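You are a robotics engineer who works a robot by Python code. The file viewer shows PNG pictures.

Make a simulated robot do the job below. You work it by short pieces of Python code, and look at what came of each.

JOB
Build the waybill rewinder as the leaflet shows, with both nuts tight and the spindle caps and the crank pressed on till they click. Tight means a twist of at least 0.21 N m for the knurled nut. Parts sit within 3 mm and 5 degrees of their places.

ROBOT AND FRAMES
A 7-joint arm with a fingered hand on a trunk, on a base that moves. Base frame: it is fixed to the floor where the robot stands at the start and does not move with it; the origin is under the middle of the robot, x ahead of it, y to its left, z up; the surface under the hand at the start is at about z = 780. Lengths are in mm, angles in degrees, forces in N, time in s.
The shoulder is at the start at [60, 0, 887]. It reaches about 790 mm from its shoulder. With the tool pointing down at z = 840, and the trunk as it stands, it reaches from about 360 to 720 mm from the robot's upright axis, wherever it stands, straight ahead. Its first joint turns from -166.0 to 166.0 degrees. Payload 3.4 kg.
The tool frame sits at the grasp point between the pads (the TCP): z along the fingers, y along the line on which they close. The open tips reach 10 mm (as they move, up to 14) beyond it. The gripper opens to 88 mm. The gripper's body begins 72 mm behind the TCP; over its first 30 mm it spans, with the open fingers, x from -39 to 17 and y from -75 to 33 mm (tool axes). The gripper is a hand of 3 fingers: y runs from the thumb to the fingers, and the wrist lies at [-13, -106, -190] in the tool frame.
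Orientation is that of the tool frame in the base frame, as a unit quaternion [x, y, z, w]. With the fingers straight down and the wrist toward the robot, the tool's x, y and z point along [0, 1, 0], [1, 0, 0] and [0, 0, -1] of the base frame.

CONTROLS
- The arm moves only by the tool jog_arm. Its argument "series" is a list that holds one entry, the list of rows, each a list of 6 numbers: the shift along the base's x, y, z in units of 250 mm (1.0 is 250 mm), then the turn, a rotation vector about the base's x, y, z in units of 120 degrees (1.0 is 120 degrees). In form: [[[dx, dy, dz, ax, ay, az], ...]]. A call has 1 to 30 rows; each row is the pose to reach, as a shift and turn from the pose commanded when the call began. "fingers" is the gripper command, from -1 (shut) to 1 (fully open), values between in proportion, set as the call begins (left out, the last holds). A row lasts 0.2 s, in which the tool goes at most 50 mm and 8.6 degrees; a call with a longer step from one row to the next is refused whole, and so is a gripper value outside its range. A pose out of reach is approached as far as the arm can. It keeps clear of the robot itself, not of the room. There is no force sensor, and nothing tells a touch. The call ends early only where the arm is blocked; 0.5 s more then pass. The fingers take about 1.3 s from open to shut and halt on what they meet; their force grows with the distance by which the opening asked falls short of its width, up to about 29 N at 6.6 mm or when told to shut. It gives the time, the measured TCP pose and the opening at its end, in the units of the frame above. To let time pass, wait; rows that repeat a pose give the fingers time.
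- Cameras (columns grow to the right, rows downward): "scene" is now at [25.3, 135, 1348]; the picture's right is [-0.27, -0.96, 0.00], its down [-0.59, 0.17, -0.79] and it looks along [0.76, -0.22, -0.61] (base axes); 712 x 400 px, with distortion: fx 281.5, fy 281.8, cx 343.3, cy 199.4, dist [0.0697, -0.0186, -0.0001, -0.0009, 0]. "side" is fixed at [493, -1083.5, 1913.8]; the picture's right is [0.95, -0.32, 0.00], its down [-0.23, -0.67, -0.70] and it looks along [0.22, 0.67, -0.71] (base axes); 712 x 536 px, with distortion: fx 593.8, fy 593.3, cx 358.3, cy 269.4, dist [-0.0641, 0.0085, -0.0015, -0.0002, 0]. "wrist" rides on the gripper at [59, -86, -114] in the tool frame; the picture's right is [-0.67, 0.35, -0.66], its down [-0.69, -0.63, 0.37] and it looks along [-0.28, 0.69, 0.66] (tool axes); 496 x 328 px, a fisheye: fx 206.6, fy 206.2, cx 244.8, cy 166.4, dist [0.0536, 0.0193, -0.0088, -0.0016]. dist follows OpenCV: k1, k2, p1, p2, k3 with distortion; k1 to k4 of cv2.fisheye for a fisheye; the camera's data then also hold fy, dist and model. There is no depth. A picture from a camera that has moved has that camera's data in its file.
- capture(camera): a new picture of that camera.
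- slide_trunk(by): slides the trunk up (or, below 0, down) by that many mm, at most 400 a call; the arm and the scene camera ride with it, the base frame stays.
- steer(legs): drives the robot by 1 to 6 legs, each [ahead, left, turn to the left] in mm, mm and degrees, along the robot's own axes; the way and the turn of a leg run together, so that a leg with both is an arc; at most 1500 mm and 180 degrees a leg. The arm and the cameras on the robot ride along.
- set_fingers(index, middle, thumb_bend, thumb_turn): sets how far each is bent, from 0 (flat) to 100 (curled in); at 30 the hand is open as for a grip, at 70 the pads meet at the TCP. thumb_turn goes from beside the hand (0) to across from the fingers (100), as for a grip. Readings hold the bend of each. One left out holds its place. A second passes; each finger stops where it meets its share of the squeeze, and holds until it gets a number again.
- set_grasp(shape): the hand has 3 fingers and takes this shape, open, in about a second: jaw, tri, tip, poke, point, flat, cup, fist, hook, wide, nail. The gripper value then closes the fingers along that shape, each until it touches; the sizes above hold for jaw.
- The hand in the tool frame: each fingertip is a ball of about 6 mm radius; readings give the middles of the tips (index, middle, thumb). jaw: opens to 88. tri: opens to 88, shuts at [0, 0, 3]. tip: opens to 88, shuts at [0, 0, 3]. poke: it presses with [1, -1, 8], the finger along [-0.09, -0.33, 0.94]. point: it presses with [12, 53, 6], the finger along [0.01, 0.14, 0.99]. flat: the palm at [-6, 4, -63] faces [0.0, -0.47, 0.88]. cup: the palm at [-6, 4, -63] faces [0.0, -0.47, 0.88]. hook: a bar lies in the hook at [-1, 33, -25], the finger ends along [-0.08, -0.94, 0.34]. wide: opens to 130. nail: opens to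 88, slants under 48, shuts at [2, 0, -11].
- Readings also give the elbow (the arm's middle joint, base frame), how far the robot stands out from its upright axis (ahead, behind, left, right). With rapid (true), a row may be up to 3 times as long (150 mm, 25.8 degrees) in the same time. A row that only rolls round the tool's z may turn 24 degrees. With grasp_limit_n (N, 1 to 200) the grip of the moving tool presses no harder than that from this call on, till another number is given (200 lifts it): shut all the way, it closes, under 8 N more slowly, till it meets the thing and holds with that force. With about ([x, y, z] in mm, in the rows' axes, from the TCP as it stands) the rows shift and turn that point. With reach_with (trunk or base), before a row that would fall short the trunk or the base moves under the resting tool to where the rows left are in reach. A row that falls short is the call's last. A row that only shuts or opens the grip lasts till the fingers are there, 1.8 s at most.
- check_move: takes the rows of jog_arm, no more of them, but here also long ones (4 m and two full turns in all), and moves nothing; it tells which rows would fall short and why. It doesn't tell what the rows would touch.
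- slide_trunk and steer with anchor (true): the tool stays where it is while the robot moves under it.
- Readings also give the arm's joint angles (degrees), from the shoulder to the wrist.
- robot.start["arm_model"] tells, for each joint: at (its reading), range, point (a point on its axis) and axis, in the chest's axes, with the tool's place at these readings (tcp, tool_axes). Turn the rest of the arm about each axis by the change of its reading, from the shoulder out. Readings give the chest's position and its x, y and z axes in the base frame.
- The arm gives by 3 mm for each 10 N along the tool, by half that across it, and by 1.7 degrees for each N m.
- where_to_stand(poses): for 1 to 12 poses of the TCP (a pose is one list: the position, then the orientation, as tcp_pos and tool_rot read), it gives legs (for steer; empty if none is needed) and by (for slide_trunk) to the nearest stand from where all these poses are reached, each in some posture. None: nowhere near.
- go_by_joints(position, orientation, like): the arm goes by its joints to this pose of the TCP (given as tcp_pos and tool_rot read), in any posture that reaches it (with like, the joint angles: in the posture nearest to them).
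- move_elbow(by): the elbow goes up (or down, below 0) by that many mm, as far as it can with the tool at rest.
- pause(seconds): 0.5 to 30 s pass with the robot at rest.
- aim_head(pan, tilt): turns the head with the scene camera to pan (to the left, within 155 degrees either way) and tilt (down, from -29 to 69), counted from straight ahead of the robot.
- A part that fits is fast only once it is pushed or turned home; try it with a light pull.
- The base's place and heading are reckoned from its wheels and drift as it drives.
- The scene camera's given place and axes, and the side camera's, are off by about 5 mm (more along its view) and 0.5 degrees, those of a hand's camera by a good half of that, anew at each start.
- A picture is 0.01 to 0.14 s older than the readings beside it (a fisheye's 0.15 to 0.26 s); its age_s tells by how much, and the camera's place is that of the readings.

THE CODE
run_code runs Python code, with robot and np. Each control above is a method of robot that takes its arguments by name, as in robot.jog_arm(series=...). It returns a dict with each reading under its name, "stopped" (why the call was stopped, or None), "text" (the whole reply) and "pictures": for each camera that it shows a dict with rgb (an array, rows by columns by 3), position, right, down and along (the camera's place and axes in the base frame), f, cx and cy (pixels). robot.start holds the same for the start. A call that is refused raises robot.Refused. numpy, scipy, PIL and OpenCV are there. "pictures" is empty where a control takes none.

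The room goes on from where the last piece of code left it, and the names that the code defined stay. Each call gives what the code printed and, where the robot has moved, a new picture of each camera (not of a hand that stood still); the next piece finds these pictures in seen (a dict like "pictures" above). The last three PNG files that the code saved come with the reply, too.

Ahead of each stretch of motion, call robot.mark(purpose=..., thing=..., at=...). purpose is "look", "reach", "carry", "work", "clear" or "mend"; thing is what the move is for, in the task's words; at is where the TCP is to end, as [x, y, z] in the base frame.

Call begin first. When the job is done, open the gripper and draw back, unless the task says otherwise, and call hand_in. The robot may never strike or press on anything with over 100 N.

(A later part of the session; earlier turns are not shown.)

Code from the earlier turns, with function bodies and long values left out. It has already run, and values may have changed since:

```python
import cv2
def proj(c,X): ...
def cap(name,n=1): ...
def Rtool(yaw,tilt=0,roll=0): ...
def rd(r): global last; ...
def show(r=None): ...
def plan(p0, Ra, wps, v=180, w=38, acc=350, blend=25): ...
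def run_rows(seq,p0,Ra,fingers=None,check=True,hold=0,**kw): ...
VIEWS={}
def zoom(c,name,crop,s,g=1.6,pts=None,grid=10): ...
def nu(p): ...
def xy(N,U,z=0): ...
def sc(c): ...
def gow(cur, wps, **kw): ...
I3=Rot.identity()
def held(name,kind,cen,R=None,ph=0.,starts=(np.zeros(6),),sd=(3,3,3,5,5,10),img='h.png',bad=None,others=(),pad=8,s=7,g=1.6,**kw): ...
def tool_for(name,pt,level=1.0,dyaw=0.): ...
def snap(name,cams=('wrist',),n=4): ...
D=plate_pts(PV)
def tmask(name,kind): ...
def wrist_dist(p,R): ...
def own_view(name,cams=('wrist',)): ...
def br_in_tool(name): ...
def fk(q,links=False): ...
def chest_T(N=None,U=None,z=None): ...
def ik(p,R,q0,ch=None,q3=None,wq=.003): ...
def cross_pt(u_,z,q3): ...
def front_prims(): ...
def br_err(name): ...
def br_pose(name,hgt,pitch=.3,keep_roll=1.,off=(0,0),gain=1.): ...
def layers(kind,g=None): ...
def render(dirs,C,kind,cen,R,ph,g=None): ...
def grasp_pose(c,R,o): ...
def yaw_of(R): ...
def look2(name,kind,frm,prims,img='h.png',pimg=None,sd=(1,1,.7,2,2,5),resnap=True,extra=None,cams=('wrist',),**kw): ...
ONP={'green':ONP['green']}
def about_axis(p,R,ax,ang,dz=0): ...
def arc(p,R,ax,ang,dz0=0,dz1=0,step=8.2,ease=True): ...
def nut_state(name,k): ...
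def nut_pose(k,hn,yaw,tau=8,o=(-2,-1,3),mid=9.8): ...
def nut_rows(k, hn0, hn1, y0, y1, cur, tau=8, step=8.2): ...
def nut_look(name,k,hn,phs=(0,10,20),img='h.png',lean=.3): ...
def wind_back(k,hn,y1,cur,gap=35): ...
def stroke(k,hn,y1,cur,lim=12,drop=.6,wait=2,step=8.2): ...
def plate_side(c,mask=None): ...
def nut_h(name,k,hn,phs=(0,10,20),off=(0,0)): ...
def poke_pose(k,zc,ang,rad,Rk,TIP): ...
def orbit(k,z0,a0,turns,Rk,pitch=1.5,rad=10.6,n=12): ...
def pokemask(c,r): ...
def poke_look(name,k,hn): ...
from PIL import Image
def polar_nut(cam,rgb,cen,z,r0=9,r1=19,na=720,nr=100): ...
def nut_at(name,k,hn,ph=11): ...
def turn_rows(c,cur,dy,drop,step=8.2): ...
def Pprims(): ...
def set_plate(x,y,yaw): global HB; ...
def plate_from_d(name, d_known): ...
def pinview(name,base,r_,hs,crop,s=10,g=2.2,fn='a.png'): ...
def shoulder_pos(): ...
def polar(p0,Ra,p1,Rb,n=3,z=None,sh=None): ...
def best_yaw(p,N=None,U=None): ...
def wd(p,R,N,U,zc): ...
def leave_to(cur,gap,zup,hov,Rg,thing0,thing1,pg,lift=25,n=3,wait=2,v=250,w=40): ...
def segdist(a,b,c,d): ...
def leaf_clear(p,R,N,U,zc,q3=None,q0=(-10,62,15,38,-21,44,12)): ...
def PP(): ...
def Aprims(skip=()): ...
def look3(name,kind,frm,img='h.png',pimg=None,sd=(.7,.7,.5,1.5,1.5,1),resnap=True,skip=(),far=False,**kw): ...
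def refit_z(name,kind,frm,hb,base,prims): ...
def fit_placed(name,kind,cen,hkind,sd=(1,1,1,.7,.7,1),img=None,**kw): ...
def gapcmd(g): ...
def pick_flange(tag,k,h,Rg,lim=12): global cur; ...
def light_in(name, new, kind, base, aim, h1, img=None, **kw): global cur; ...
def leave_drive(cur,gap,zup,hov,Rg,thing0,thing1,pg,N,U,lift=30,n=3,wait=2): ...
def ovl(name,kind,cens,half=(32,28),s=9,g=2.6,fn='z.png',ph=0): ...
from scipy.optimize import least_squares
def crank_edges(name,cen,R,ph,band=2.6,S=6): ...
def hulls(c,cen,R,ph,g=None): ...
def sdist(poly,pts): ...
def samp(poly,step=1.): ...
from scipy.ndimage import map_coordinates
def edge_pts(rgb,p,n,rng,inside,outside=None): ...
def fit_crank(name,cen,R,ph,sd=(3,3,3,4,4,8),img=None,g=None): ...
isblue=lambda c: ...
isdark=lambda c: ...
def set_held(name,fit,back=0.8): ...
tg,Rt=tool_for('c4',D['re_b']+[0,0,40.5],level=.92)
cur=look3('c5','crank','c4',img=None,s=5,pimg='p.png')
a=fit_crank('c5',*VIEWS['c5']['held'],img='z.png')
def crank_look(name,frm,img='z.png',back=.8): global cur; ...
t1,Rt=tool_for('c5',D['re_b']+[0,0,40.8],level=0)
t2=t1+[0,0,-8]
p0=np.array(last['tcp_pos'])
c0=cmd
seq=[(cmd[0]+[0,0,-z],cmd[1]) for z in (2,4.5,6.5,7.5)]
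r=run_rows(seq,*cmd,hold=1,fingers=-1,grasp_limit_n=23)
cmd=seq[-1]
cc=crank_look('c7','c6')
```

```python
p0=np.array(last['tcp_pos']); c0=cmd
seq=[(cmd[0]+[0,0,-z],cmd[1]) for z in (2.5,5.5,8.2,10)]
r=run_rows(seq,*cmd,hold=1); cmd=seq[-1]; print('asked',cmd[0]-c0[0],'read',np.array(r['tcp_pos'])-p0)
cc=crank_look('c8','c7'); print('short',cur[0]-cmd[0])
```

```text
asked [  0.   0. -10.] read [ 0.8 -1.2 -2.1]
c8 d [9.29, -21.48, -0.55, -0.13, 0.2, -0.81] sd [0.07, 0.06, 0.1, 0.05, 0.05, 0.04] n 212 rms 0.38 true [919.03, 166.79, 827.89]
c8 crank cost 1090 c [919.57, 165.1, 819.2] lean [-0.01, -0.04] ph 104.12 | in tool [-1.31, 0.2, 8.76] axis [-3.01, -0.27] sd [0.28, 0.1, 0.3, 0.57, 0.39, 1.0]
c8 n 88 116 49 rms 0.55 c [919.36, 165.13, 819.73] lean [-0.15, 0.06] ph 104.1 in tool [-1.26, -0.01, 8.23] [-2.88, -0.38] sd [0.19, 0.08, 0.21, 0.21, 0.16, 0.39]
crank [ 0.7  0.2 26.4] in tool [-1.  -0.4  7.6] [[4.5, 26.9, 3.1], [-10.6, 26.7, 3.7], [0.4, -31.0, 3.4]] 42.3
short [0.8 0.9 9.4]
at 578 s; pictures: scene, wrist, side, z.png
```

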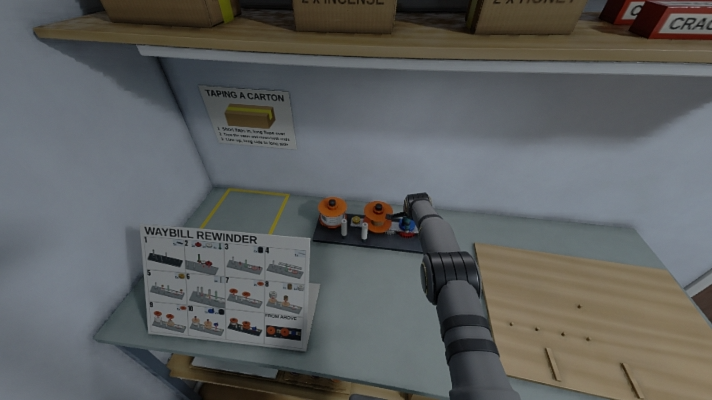

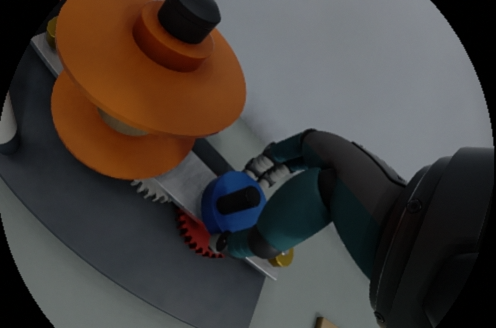

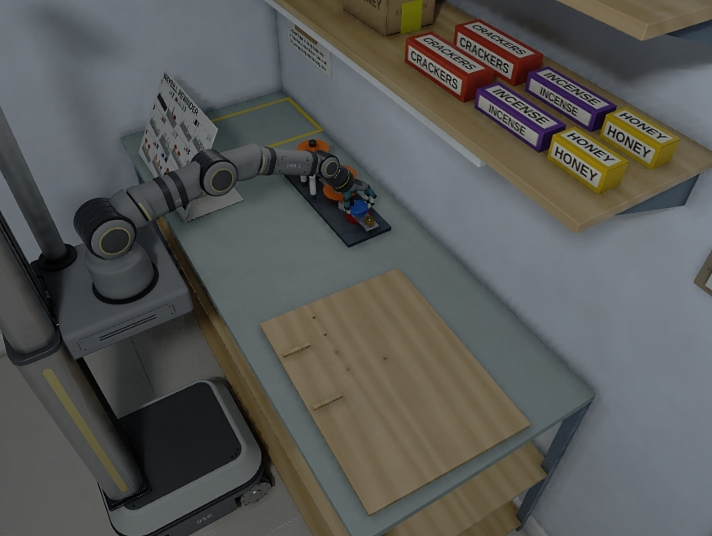

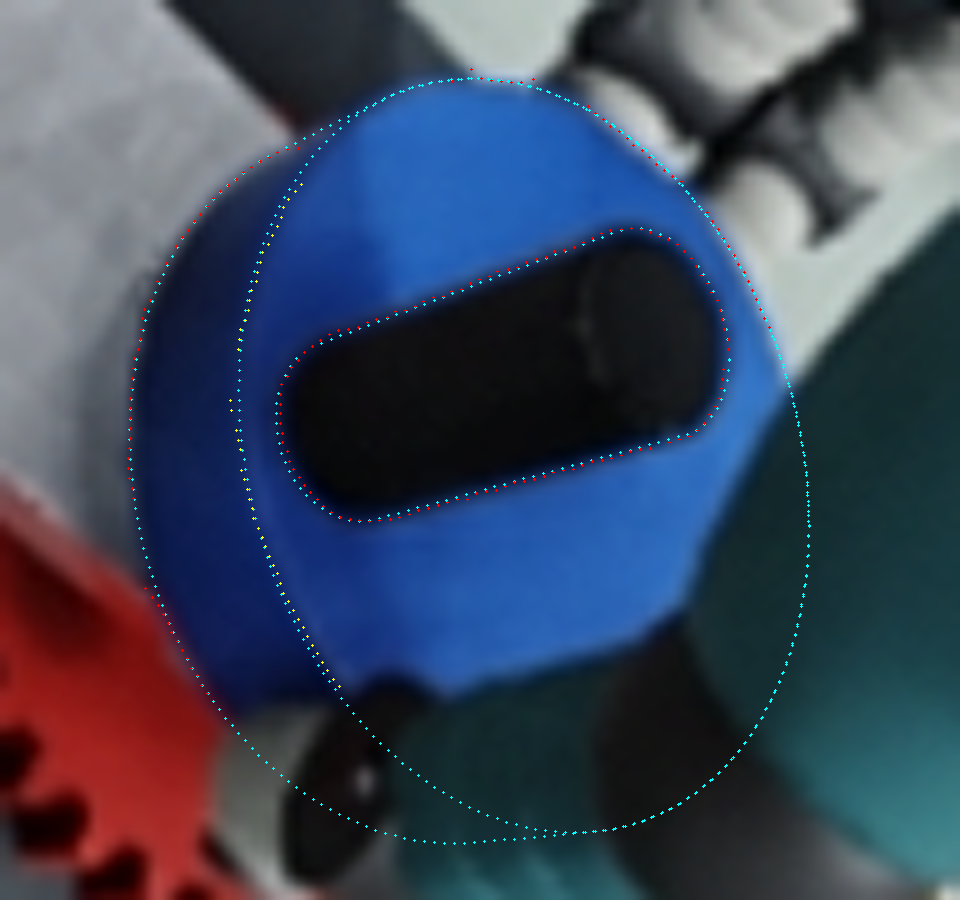

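```python
p0=np.array(last['tcp_pos']); c0=cmd
seq=[(cmd[0]+[0,0,z],cmd[1]) for z in (4,9,12.5,15)]
r=run_rows(seq,*cmd,hold=1); cmd=seq[-1]; print('asked',cmd[0]-c0[0],'read',np.array(r['tcp_pos'])-p0)
cc=crank_look('c9','c7',img=None); print('short',cur[0]-cmd[0])
def gear_view(names,fn='z.png',s=9):
    ims=[]
    for nm in names:
        c=VIEWS[nm]['cam']; th=np.linspace(0,2*np.pi,120)
        rg=lambda r,h:proj(c,D['re_b']+np.c_[r*np.cos(th),r*np.sin(th),h+0*th])
        uv=proj(c,np.array([D['re_b']+[-28,5,10]]))[0]; x0,y0=int(uv[0])-30,int(uv[1])-35
        ims.append(zoom(c,None,(x0,y0,x0+60,y0+70),s,1.8,pts=[(rg(36,10.2),(0,255,255)),(rg(36,0),(255,255,0))]))
    Image.fromarray(np.hstack(ims)).save(fn)
gear_view(['c7','c8','c9'])
```

```text
asked [ 0.  0. 15.] read [ 0.4 -0.7  4.5]
c9 d [8.67, -21.61, -1.61, -0.06, 0.04, -0.86] sd [0.07, 0.06, 0.09, 0.05, 0.05, 0.04] n 215 rms 0.32 true [918.67, 166.06, 831.2]
c9 crank cost 1104 c [918.74, 164.53, 822.12] lean [0.29, 0.29] ph 104.12 | in tool [-1.02, -0.16, 9.15] axis [-2.85, -0.32] sd [0.24, 0.1, 0.28, 0.59, 0.39, 1.0]
c9 n 97 116 55 rms 0.66 c [919.21, 164.55, 821.91] lean [-0.17, 0.07] ph 104.7 in tool [-1.1, 0.31, 9.36] [-2.97, -0.82] sd [0.19, 0.08, 0.21, 0.22, 0.16, 0.39]
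crank [ 0.5 -0.3 28.6] in tool [-0.8 -0.1  8.8] [[4.5, 26.9, 3.1], [-9.9, 28.3, 2.9], [0.4, -31.0, 3.4]] 42.3
short [ 0.4  0.2 -2.3]
at 579 s; pictures: scene, wrist, side, z.png
```

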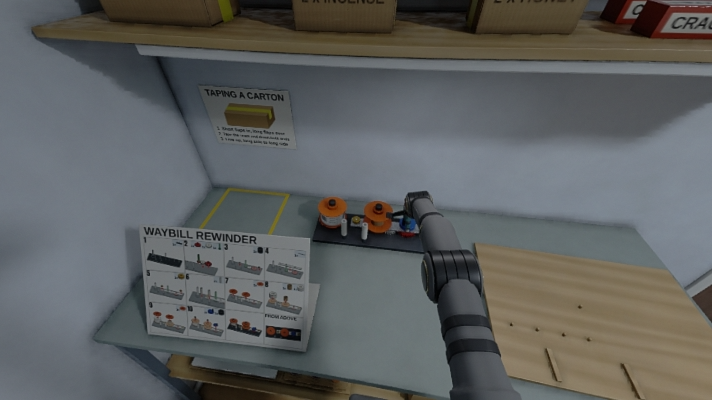

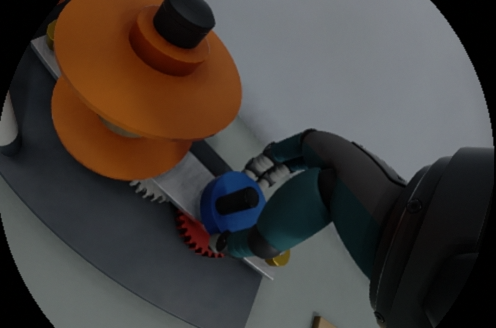

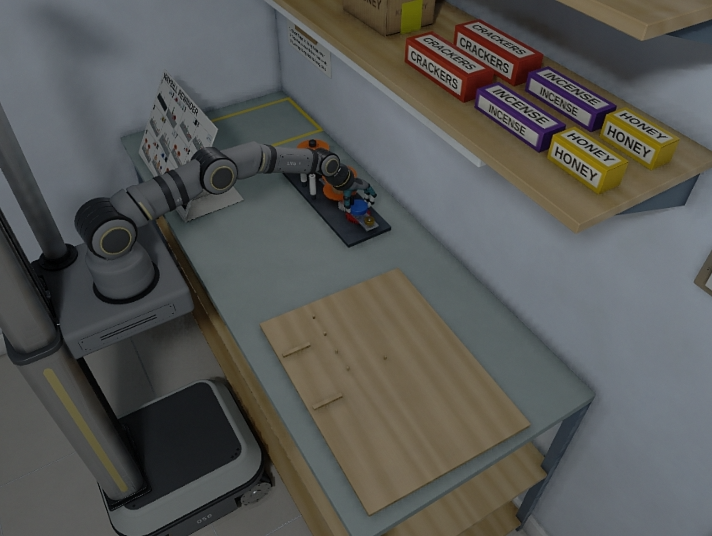

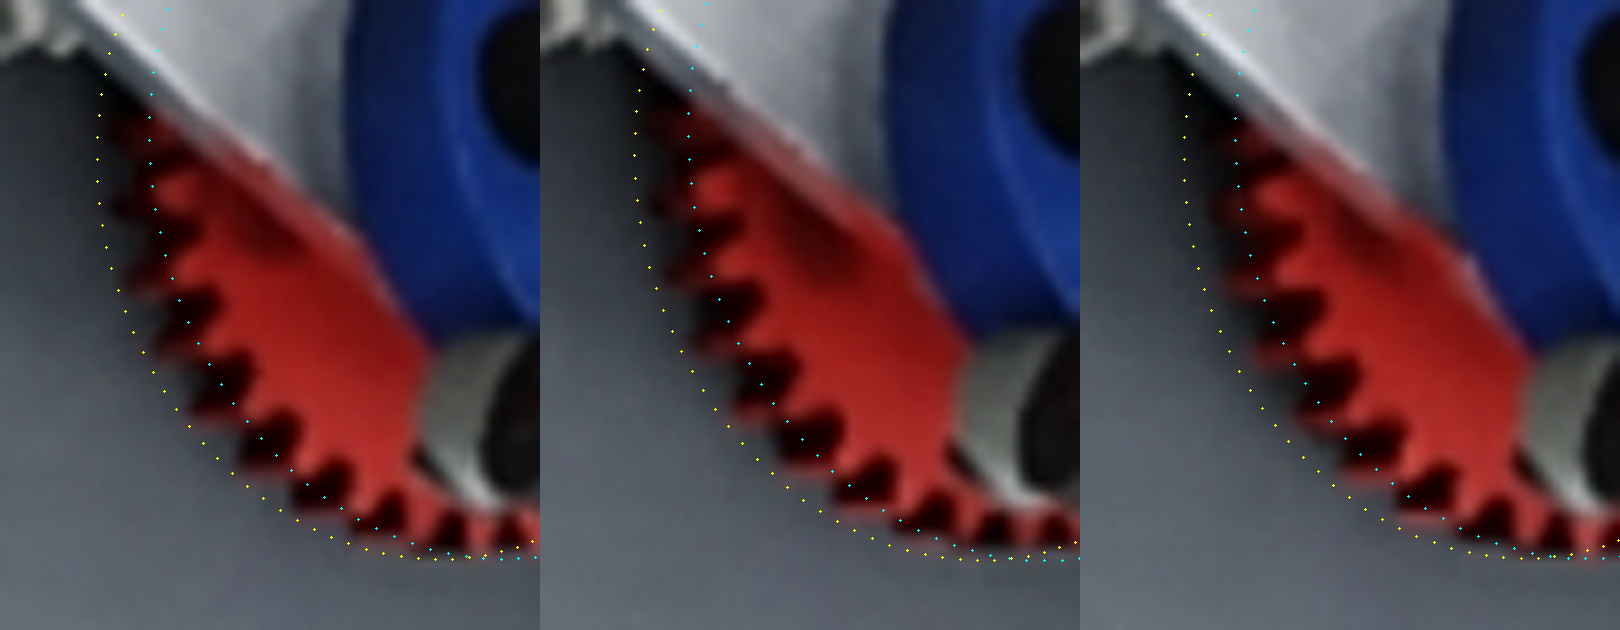

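```python
def gear_shift(ref,nm,h0=6.):
    cA,cB=VIEWS[ref]['cam'],VIEWS[nm]['cam']
    red=lambda v:cv2.GaussianBlur((lambda a:(a[...,0]-a[...,1]))(v['wrist']['rgb'].astype(np.float32)),(0,0),.5)
    A,B=red(VIEWS[ref]),red(VIEWS[nm])
    an,rr=np.meshgrid(np.radians(np.arange(150,200,.5)),np.arange(29,42,.4)); an=an.ravel(); rr=rr.ravel()
    P=lambda dz,da:D['re_b']+np.c_[rr*np.cos(an+da),rr*np.sin(an+da),h0+dz+0*an]
    uv=proj(cA,P(0,0)); a=map_coordinates(A,[uv[:,1],uv[:,0]],order=3)
    def res(x):
        uv=proj(cB,P(x[0],np.radians(x[1]))); b=map_coordinates(B,[uv[:,1],uv[:,0]],order=3); return b*x[2]-a
    s=least_squares(res,[0,0,1],loss='soft_l1',f_scale=5,diff_step=None); return s.x.round(2),np.sqrt(np.mean(res(s.x)**2)).round(1)
for nm in ('c5','c6','c8','c9'): print(nm,gear_shift('c7',nm))
def white_shift(ref,nm,h0=6.):
    cA,cB=VIEWS[ref]['cam'],VIEWS[nm]['cam']
    g=lambda v:cv2.GaussianBlur(v['wrist']['rgb'].astype(np.float32).mean(2),(0,0),.5)
    A,B=g(VIEWS[ref]),g(VIEWS[nm]); cen=D['lo_b']+(D['re_b']-D['lo_b'])*44.03/104.04
    an,rr=np.meshgrid(np.radians(np.arange(180,215,.5)),np.arange(25,34,.4)); an=an.ravel(); rr=rr.ravel()
    P=lambda dz,da:cen+np.c_[rr*np.cos(an+da),rr*np.sin(an+da),h0+dz+0*an]
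    uv=proj(cA,P(0,0)); a=map_coordinates(A,[uv[:,1],uv[:,0]],order=3)
    def res(x):
        uv=proj(cB,P(x[0],np.radians(x[1]))); b=map_coordinates(B,[uv[:,1],uv[:,0]],order=3); return b*x[2]-a
    s=least_squares(res,[0,0,1],loss='soft_l1',f_scale=5); return s.x.round(2),np.sqrt(np.mean(res(s.x)**2)).round(1)
for nm in ('c5','c6','c8','c9'): print('white',nm,white_shift('c7',nm))
```

```text
c5 (array([ 0.1, -0.2,  1. ]), np.float64(2.6))
c6 (array([ 0. , -0.1,  1. ]), np.float64(3.1))
c8 (array([ 0.1, -0.2,  1. ]), np.float64(2.8))
c9 (array([1.6, 1.1, 1. ]), np.float64(3.9))
white c5 (array([0., 0., 1.]), np.float64(4.8))
white c6 (array([ 0., -0.,  1.]), np.float64(3.8))
white c8 (array([ 0.1, -0.3,  1. ]), np.float64(3.5))
white c9 (array([-0., -0.,  1.]), np.float64(3.5))
at 579 s; pictures: none, as the robot has not moved
```

```python
p0=np.array(last['tcp_pos']); c0=cmd
seq=[(cmd[0]+[0,0,z],cmd[1]) for z in (2,4,5)]
r=run_rows(seq,*cmd,hold=1); cmd=seq[-1]; print('asked',cmd[0]-c0[0],'read',np.array(r['tcp_pos'])-p0)
cc=crank_look('c10','c9',img=None); print('short',cur[0]-cmd[0])
def gear_shift2(ref,nm,h0=6.):
    best=None
    cA,cB=VIEWS[ref]['cam'],VIEWS[nm]['cam']
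    red=lambda v:cv2.GaussianBlur((lambda a:(a[...,0]-a[...,1]))(v['wrist']['rgb'].astype(np.float32)),(0,0),.5)
    A,B=red(VIEWS[ref]),red(VIEWS[nm])
    an,rr=np.meshgrid(np.radians(np.arange(155,200,.5)),np.arange(29,42,.4)); an=an.ravel(); rr=rr.ravel()
    P=lambda dz,da:D['re_b']+np.c_[rr*np.cos(an+da),rr*np.sin(an+da),h0+dz+0*an]
    uv=proj(cA,P(0,0)); a=map_coordinates(A,[uv[:,1],uv[:,0]],order=1)
    def res(x):
        uv=proj(cB,P(x[0],np.radians(x[1]))); b=map_coordinates(B,[uv[:,1],uv[:,0]],order=1); return b*x[2]-a
    for z in (0,2.5,5):
        for w in (-3,0,3):
            s=least_squares(res,[z+.01,w+.01,1],loss='soft_l1',f_scale=5,diff_step=1e-2)
            if best is None or s.cost<best.cost: best=s
    return best.x.round(2).tolist(),np.sqrt(np.mean(res(best.x)**2)).round(1)
print(gear_shift2('c7','c10'),white_shift('c7','c10'))
gear_view(['c7','c9','c10'])
```

```text
asked [0. 0. 5.] read [-1.7  0.2  0.6]
c10 d [7.79, -21.18, -0.61, 0.02, -0.18, -0.98] sd [0.07, 0.05, 0.09, 0.05, 0.05, 0.05] n 241 rms 0.36 true [918.18, 166.03, 833.19]
c10 crank cost 1127 c [917.87, 164.52, 824.34] lean [0.43, 0.25] ph 104.72 | in tool [-0.93, -0.56, 8.91] axis [-2.89, -0.04] sd [0.29, 0.09, 0.31, 0.6, 0.37, 1.0]
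c10 n 93 115 55 rms 0.56 c [918.85, 164.39, 823.42] lean [-0.32, 0.08] ph 104.9 in tool [-1.22, 0.39, 9.84] [-2.9, -0.82] sd [0.2, 0.08, 0.22, 0.21, 0.16, 0.39]
crank [ 0.2 -0.5 30.1] in tool [-0.9 -0.   9.2] [[4.5, 26.9, 3.1], [-9.9, 28.3, 2.9], [0.4, -31.0, 3.4]] 42.1
short [-0.1  0.1 -5.3]
([3.18, 1.41, 0.97], np.float64(3.4)) (array([-0.1,  0.1,  1. ]), np.float64(3.9))
at 580 s; pictures: scene, wrist, side, z.png
```

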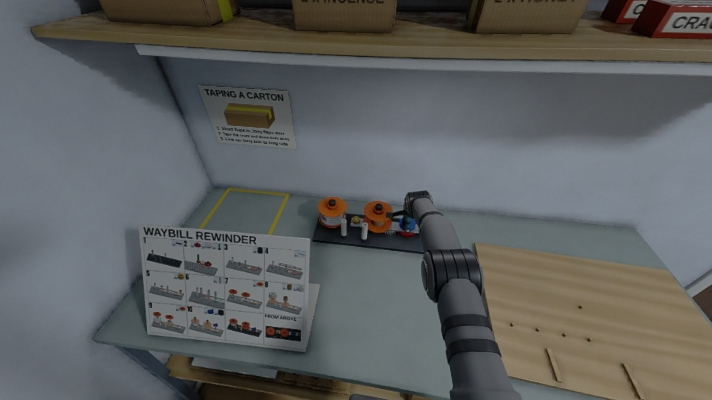

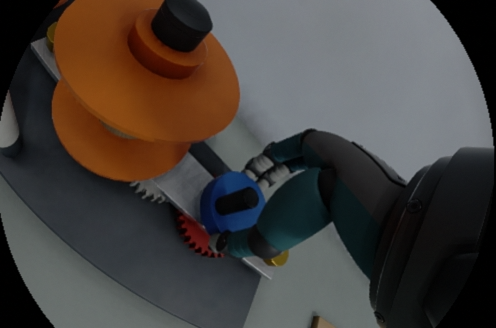

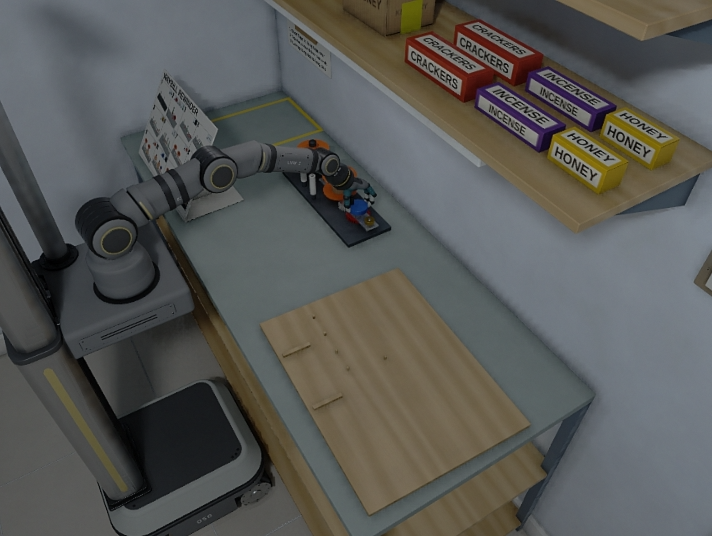

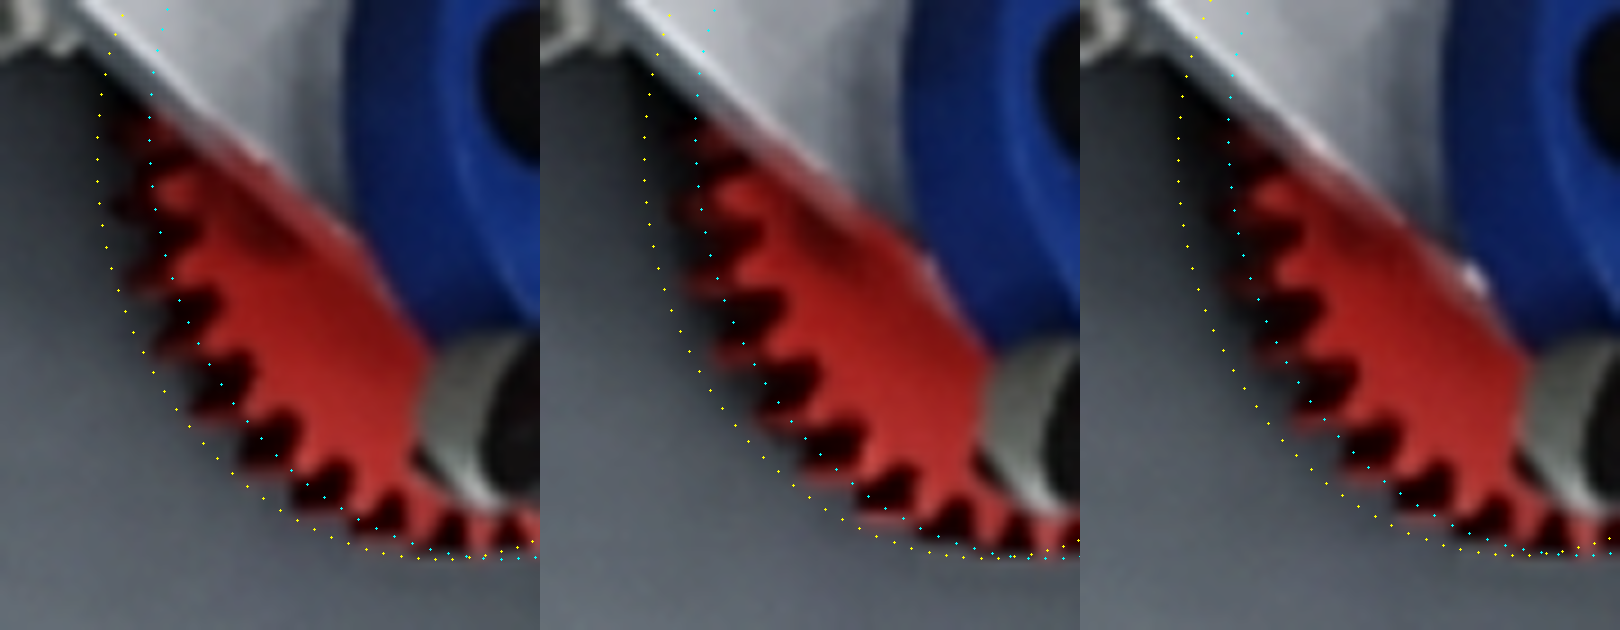

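```python
c0=cmd
seq=[(cmd[0]+[0,0,-z],cmd[1]) for z in (3,6.5,9,9.5)]
r=run_rows(seq,*cmd); cmd=seq[-1]
ONP['crank']=(D['re_b']+[0,0,27.0],I3,104.5+yaw_of(cur[1])-yaw_of(VIEWS['c3']['true'][1]))
st=(cmd[0]+[0,0,1],cmd[1])
Re=Rtool(yaw_of(cmd[1]),2); pe=xy(880,-75,960)
robot.mark(purpose='clear',thing='crank',at=[float(x) for x in pe])
seq=[st,st]+plan(st[0],st[1],[(st[0]+[0,0,25],None,100),(st[0]+[0,0,75],None,200),(pe,Re)],v=220,w=30,blend=25)
for p,R in seq: print(nu(p),round(yaw_of(R)),round(wrist_dist(p,R)))
r=run_rows(seq,*cmd,fingers=gapcmd(80),hold=1,grasp_limit_n=200); show(r)
cur=look3('e1',None,None,pimg='p.png',far=True)
print(plate_side(sc(cap('side',8))))
```

```text
[932.2 -40.  830. ] 13 563
[932.2 -40.  830. ] 13 563
[932.2 -40.  837. ] 13 562
[932.2 -40.  855.7] 13 560
[932.2 -40.  883.1] 13 558
[919.3 -48.7 918.6] 13 542
[897.5 -63.3 941.6] 13 516
[884.4 -72.1 955.4] 13 502
[880. -75. 960.] 13 497
t 583.3 tcp [865.6, 142.4, 961.0] rot [0.619, 0.785, 0.014, 0.012] gap 79.6 bend [33.0, 34.0, 34.0, 98.0] 
  q [-2.0, 43.0, -0.9, 75.3, -1.8, 22.7, 3.3] base [226.6, -43.1, 14.0] chest [225.8, -41.5, 1095.7] stopped None
e1 d [10.23, -20.51, -0.04, -0.07, -0.06, -1.02] sd [0.18, 0.14, 0.15, 0.05, 0.05, 0.03] n 666 rms 0.31 true [874.48, 121.76, 960.27]
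({'x': 0.8, 'y': 0.17, 'w': -0.25}, 223, np.float64(0.06))
at 583 s; pictures: scene, wrist, side, p.png
```

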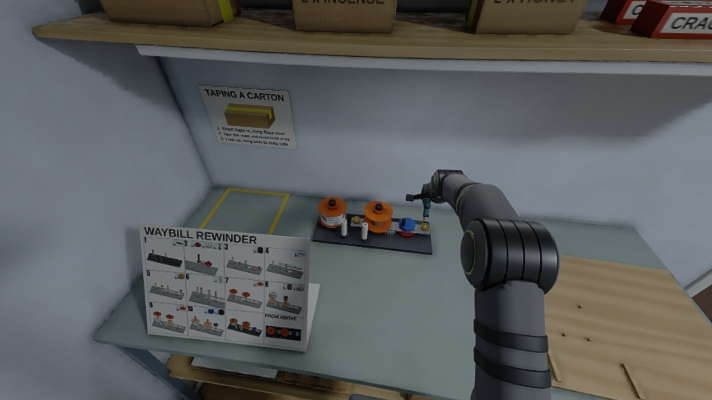

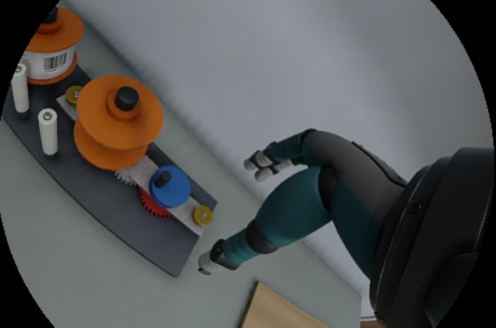

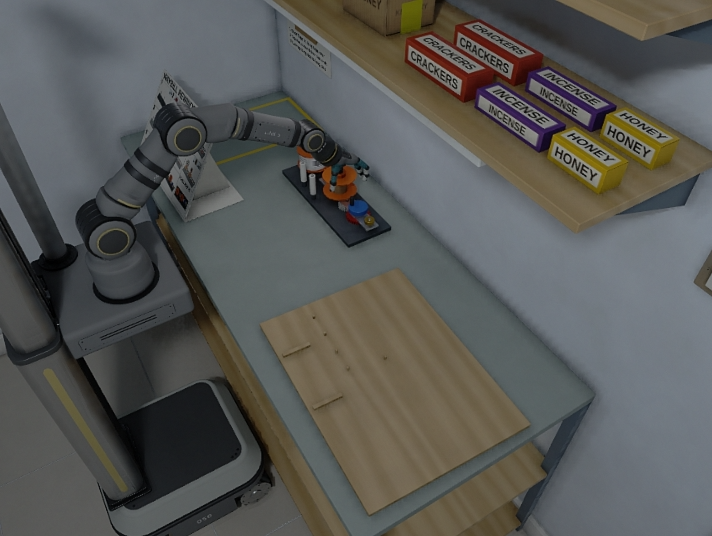

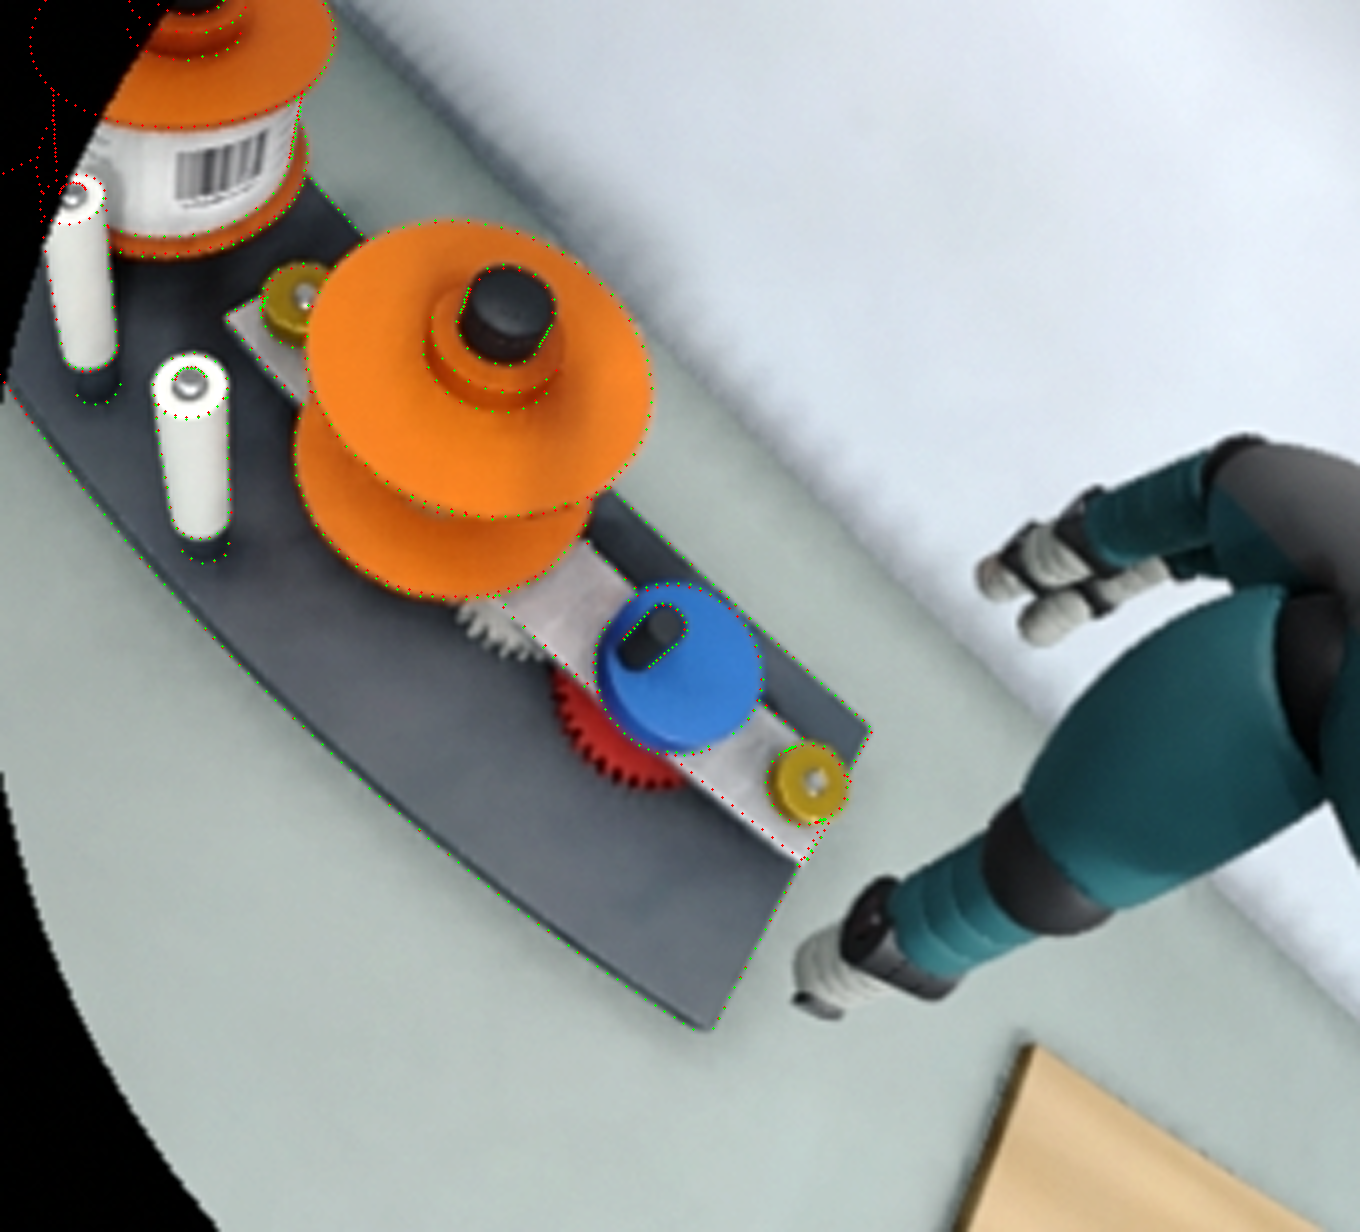

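```python
a=fit_crank('e1',*ONP['crank'],sd=(.3,.3,3,2,2,8)); print('crank',a[0]-D['re_b'])
print('red gear',gear_shift2('c7','e1'))
h=fit_placed('e1','cap',D['lo_b']+[0,0,97.5],None,sd=(.25,.25,2,.5,.5,1),s=9); print('cap lo',h[0]-D['lo_b'])
c=cap('scene',8)
A=zoom(c,None,(140,280,315,355),8,1.7); B=zoom(c,None,(285,185,460,260),8,1.7)
Image.fromarray(np.vstack([A,B])).save('z.png')
s_=cap('side',8); zoom(s_,'z2.png',(230,110,560,520),3,1.8);
```

```text
e1 n 107 46 28 rms 0.8 c [918.55, 165.49, 822.04] lean [-2.15, -0.96] ph 139.8 in tool [33.53, 47.59, 139.91] [-0.61, -0.29] sd [0.33, 0.13, 0.67, 0.46, 0.47, 0.81]
crank [ 0.3  0.4 28.1]
red gear ([-2.96, -0.96, 1.06], np.float64(6.6))
e1 cap cost 163 c [893.88, 266.24, 891.37] lean [0.27, 0.05] ph 0.0 | in tool [137.06, 47.65, 70.3] axis [-0.15, 2.29] sd [0.19, 0.18, 0.33, 0.11, 0.19, 0.0]
cap lo [-0.4 -0.1 97.4]
at 583 s; pictures: z.png, z2.png
```

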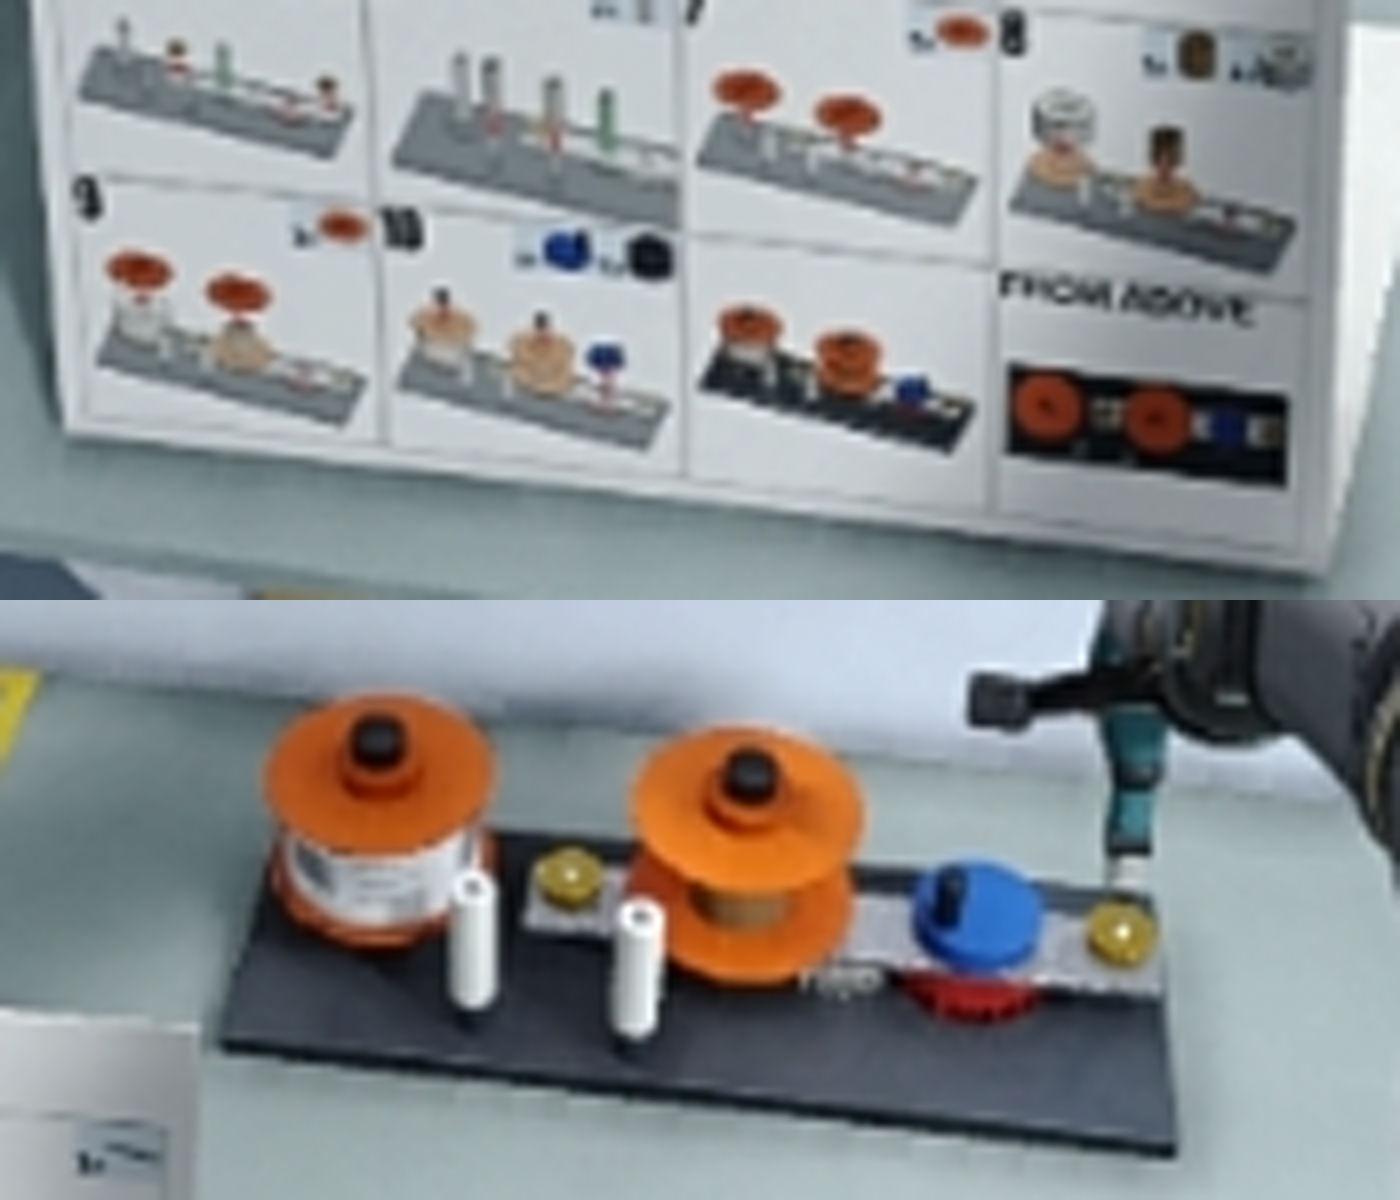

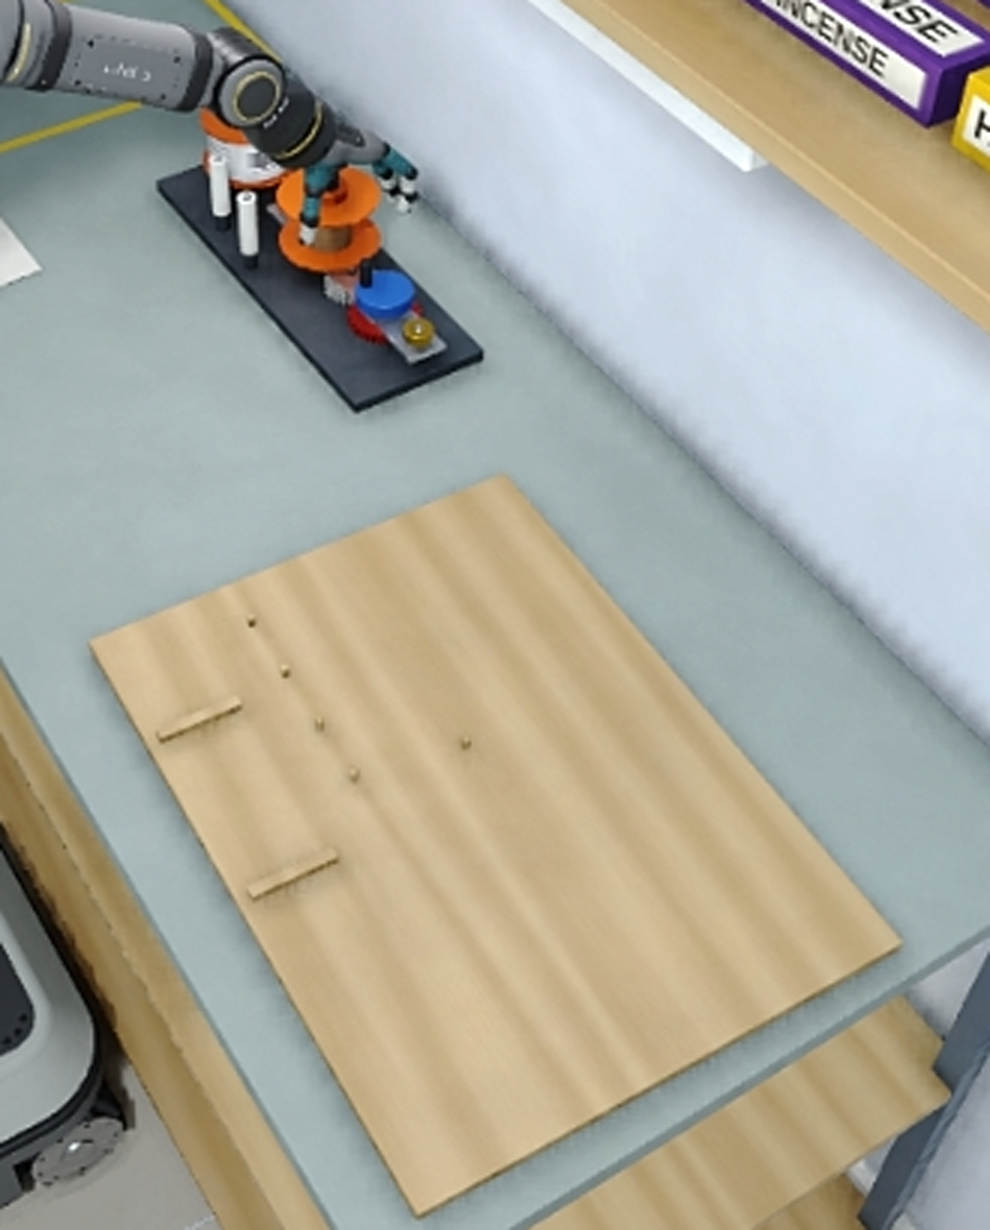

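```python
snap('e2'); cur=look3('e2',None,None,resnap=False,skip=('crank',))
a=fit_crank('e2',*ONP['crank'],sd=(.25,.25,3,.3,.3,8),img='z.png'); print('crank',a[0]-D['re_b'])
h=held('e2','crank',D['re_b']+[0,0,27.5],I3,a[2],sd=(.25,.25,2,.4,.4,1),bad=tmask('e2','crank'),s=6); print(h[0]-D['re_b'])
c=VIEWS['e2']['cam']; th=np.linspace(0,2*np.pi,120); ims=[]
for dz in (0,3):
    rg=lambda r,h:proj(c,D['re_b']+np.c_[r*np.cos(th),r*np.sin(th),h+0*th])
    uv=proj(c,np.array([D['re_b']+[-20,0,10]]))[0]; x0,y0=int(uv[0])-22,int(uv[1])-24
    ims.append(zoom(c,None,(x0,y0,x0+50,y0+44),14,1.8,pts=[(rg(35.2,10.2+dz),(0,255,255)),(rg(35.2,dz),(255,255,0))]))
Image.fromarray(np.hstack(ims)).save('z2.png')
```

```text
e2 d [10.33, -20.47, 0.08, -0.08, -0.04, -1.0] sd [0.18, 0.15, 0.16, 0.05, 0.05, 0.03] n 598 rms 0.29 true [874.58, 121.8, 960.39]
e2 n 107 48 29 rms 0.79 c [918.46, 165.36, 821.59] lean [-0.89, -0.2] ph 140.6 in tool [33.42, 47.41, 140.45] [-0.15, 1.07] sd [0.29, 0.12, 0.56, 0.3, 0.41, 0.7]
crank [ 0.2  0.2 27.6]
e2 crank cost 598 c [918.67, 165.35, 820.99] lean [-0.18, -0.06] ph 140.62 | in tool [33.37, 47.58, 141.06] axis [-0.17, 1.79] sd [0.21, 0.2, 0.48, 0.1, 0.13, 1.0]
[ 0.4  0.2 27. ]
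at 583 s; pictures: z.png, h.png, z2.png
```

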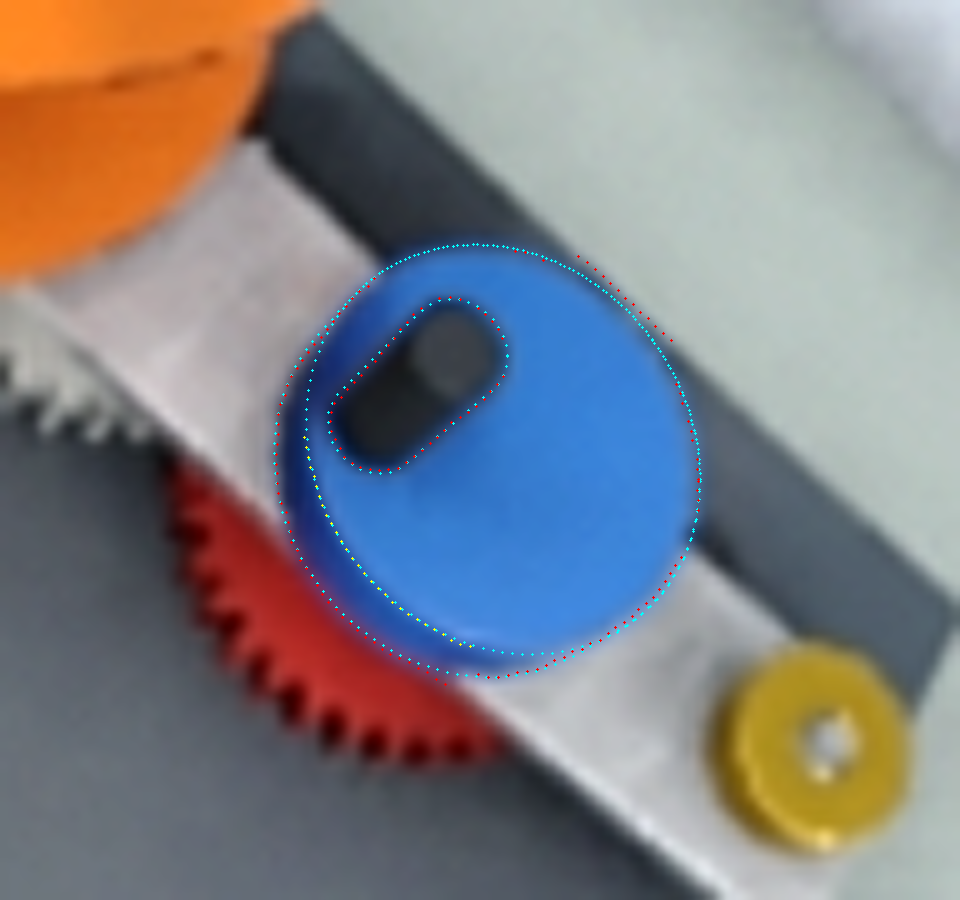

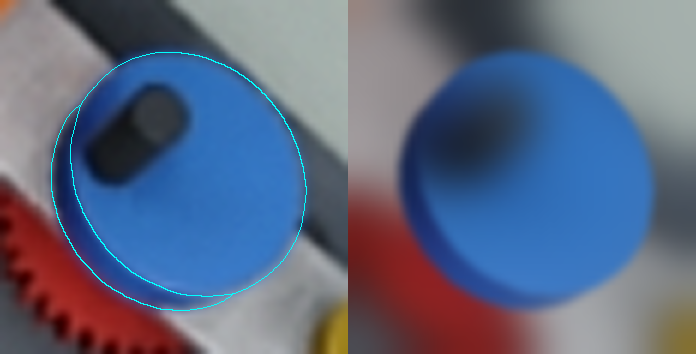

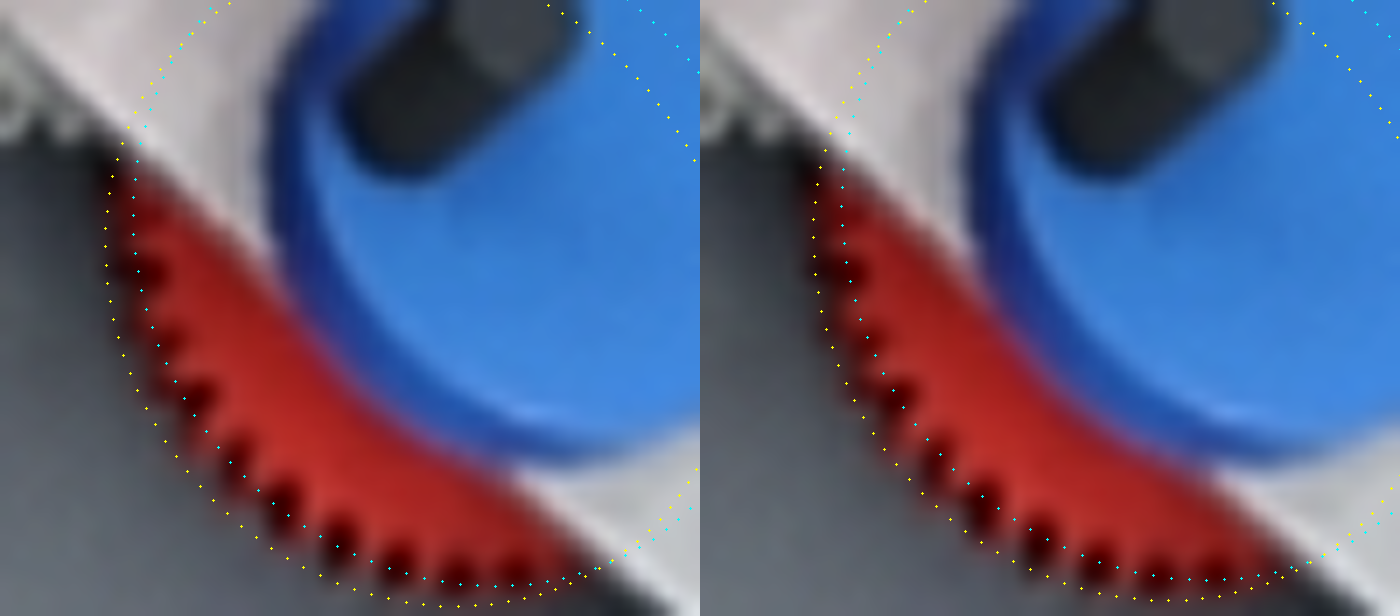

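Request:
hand_in()

```text
Handed in.
```

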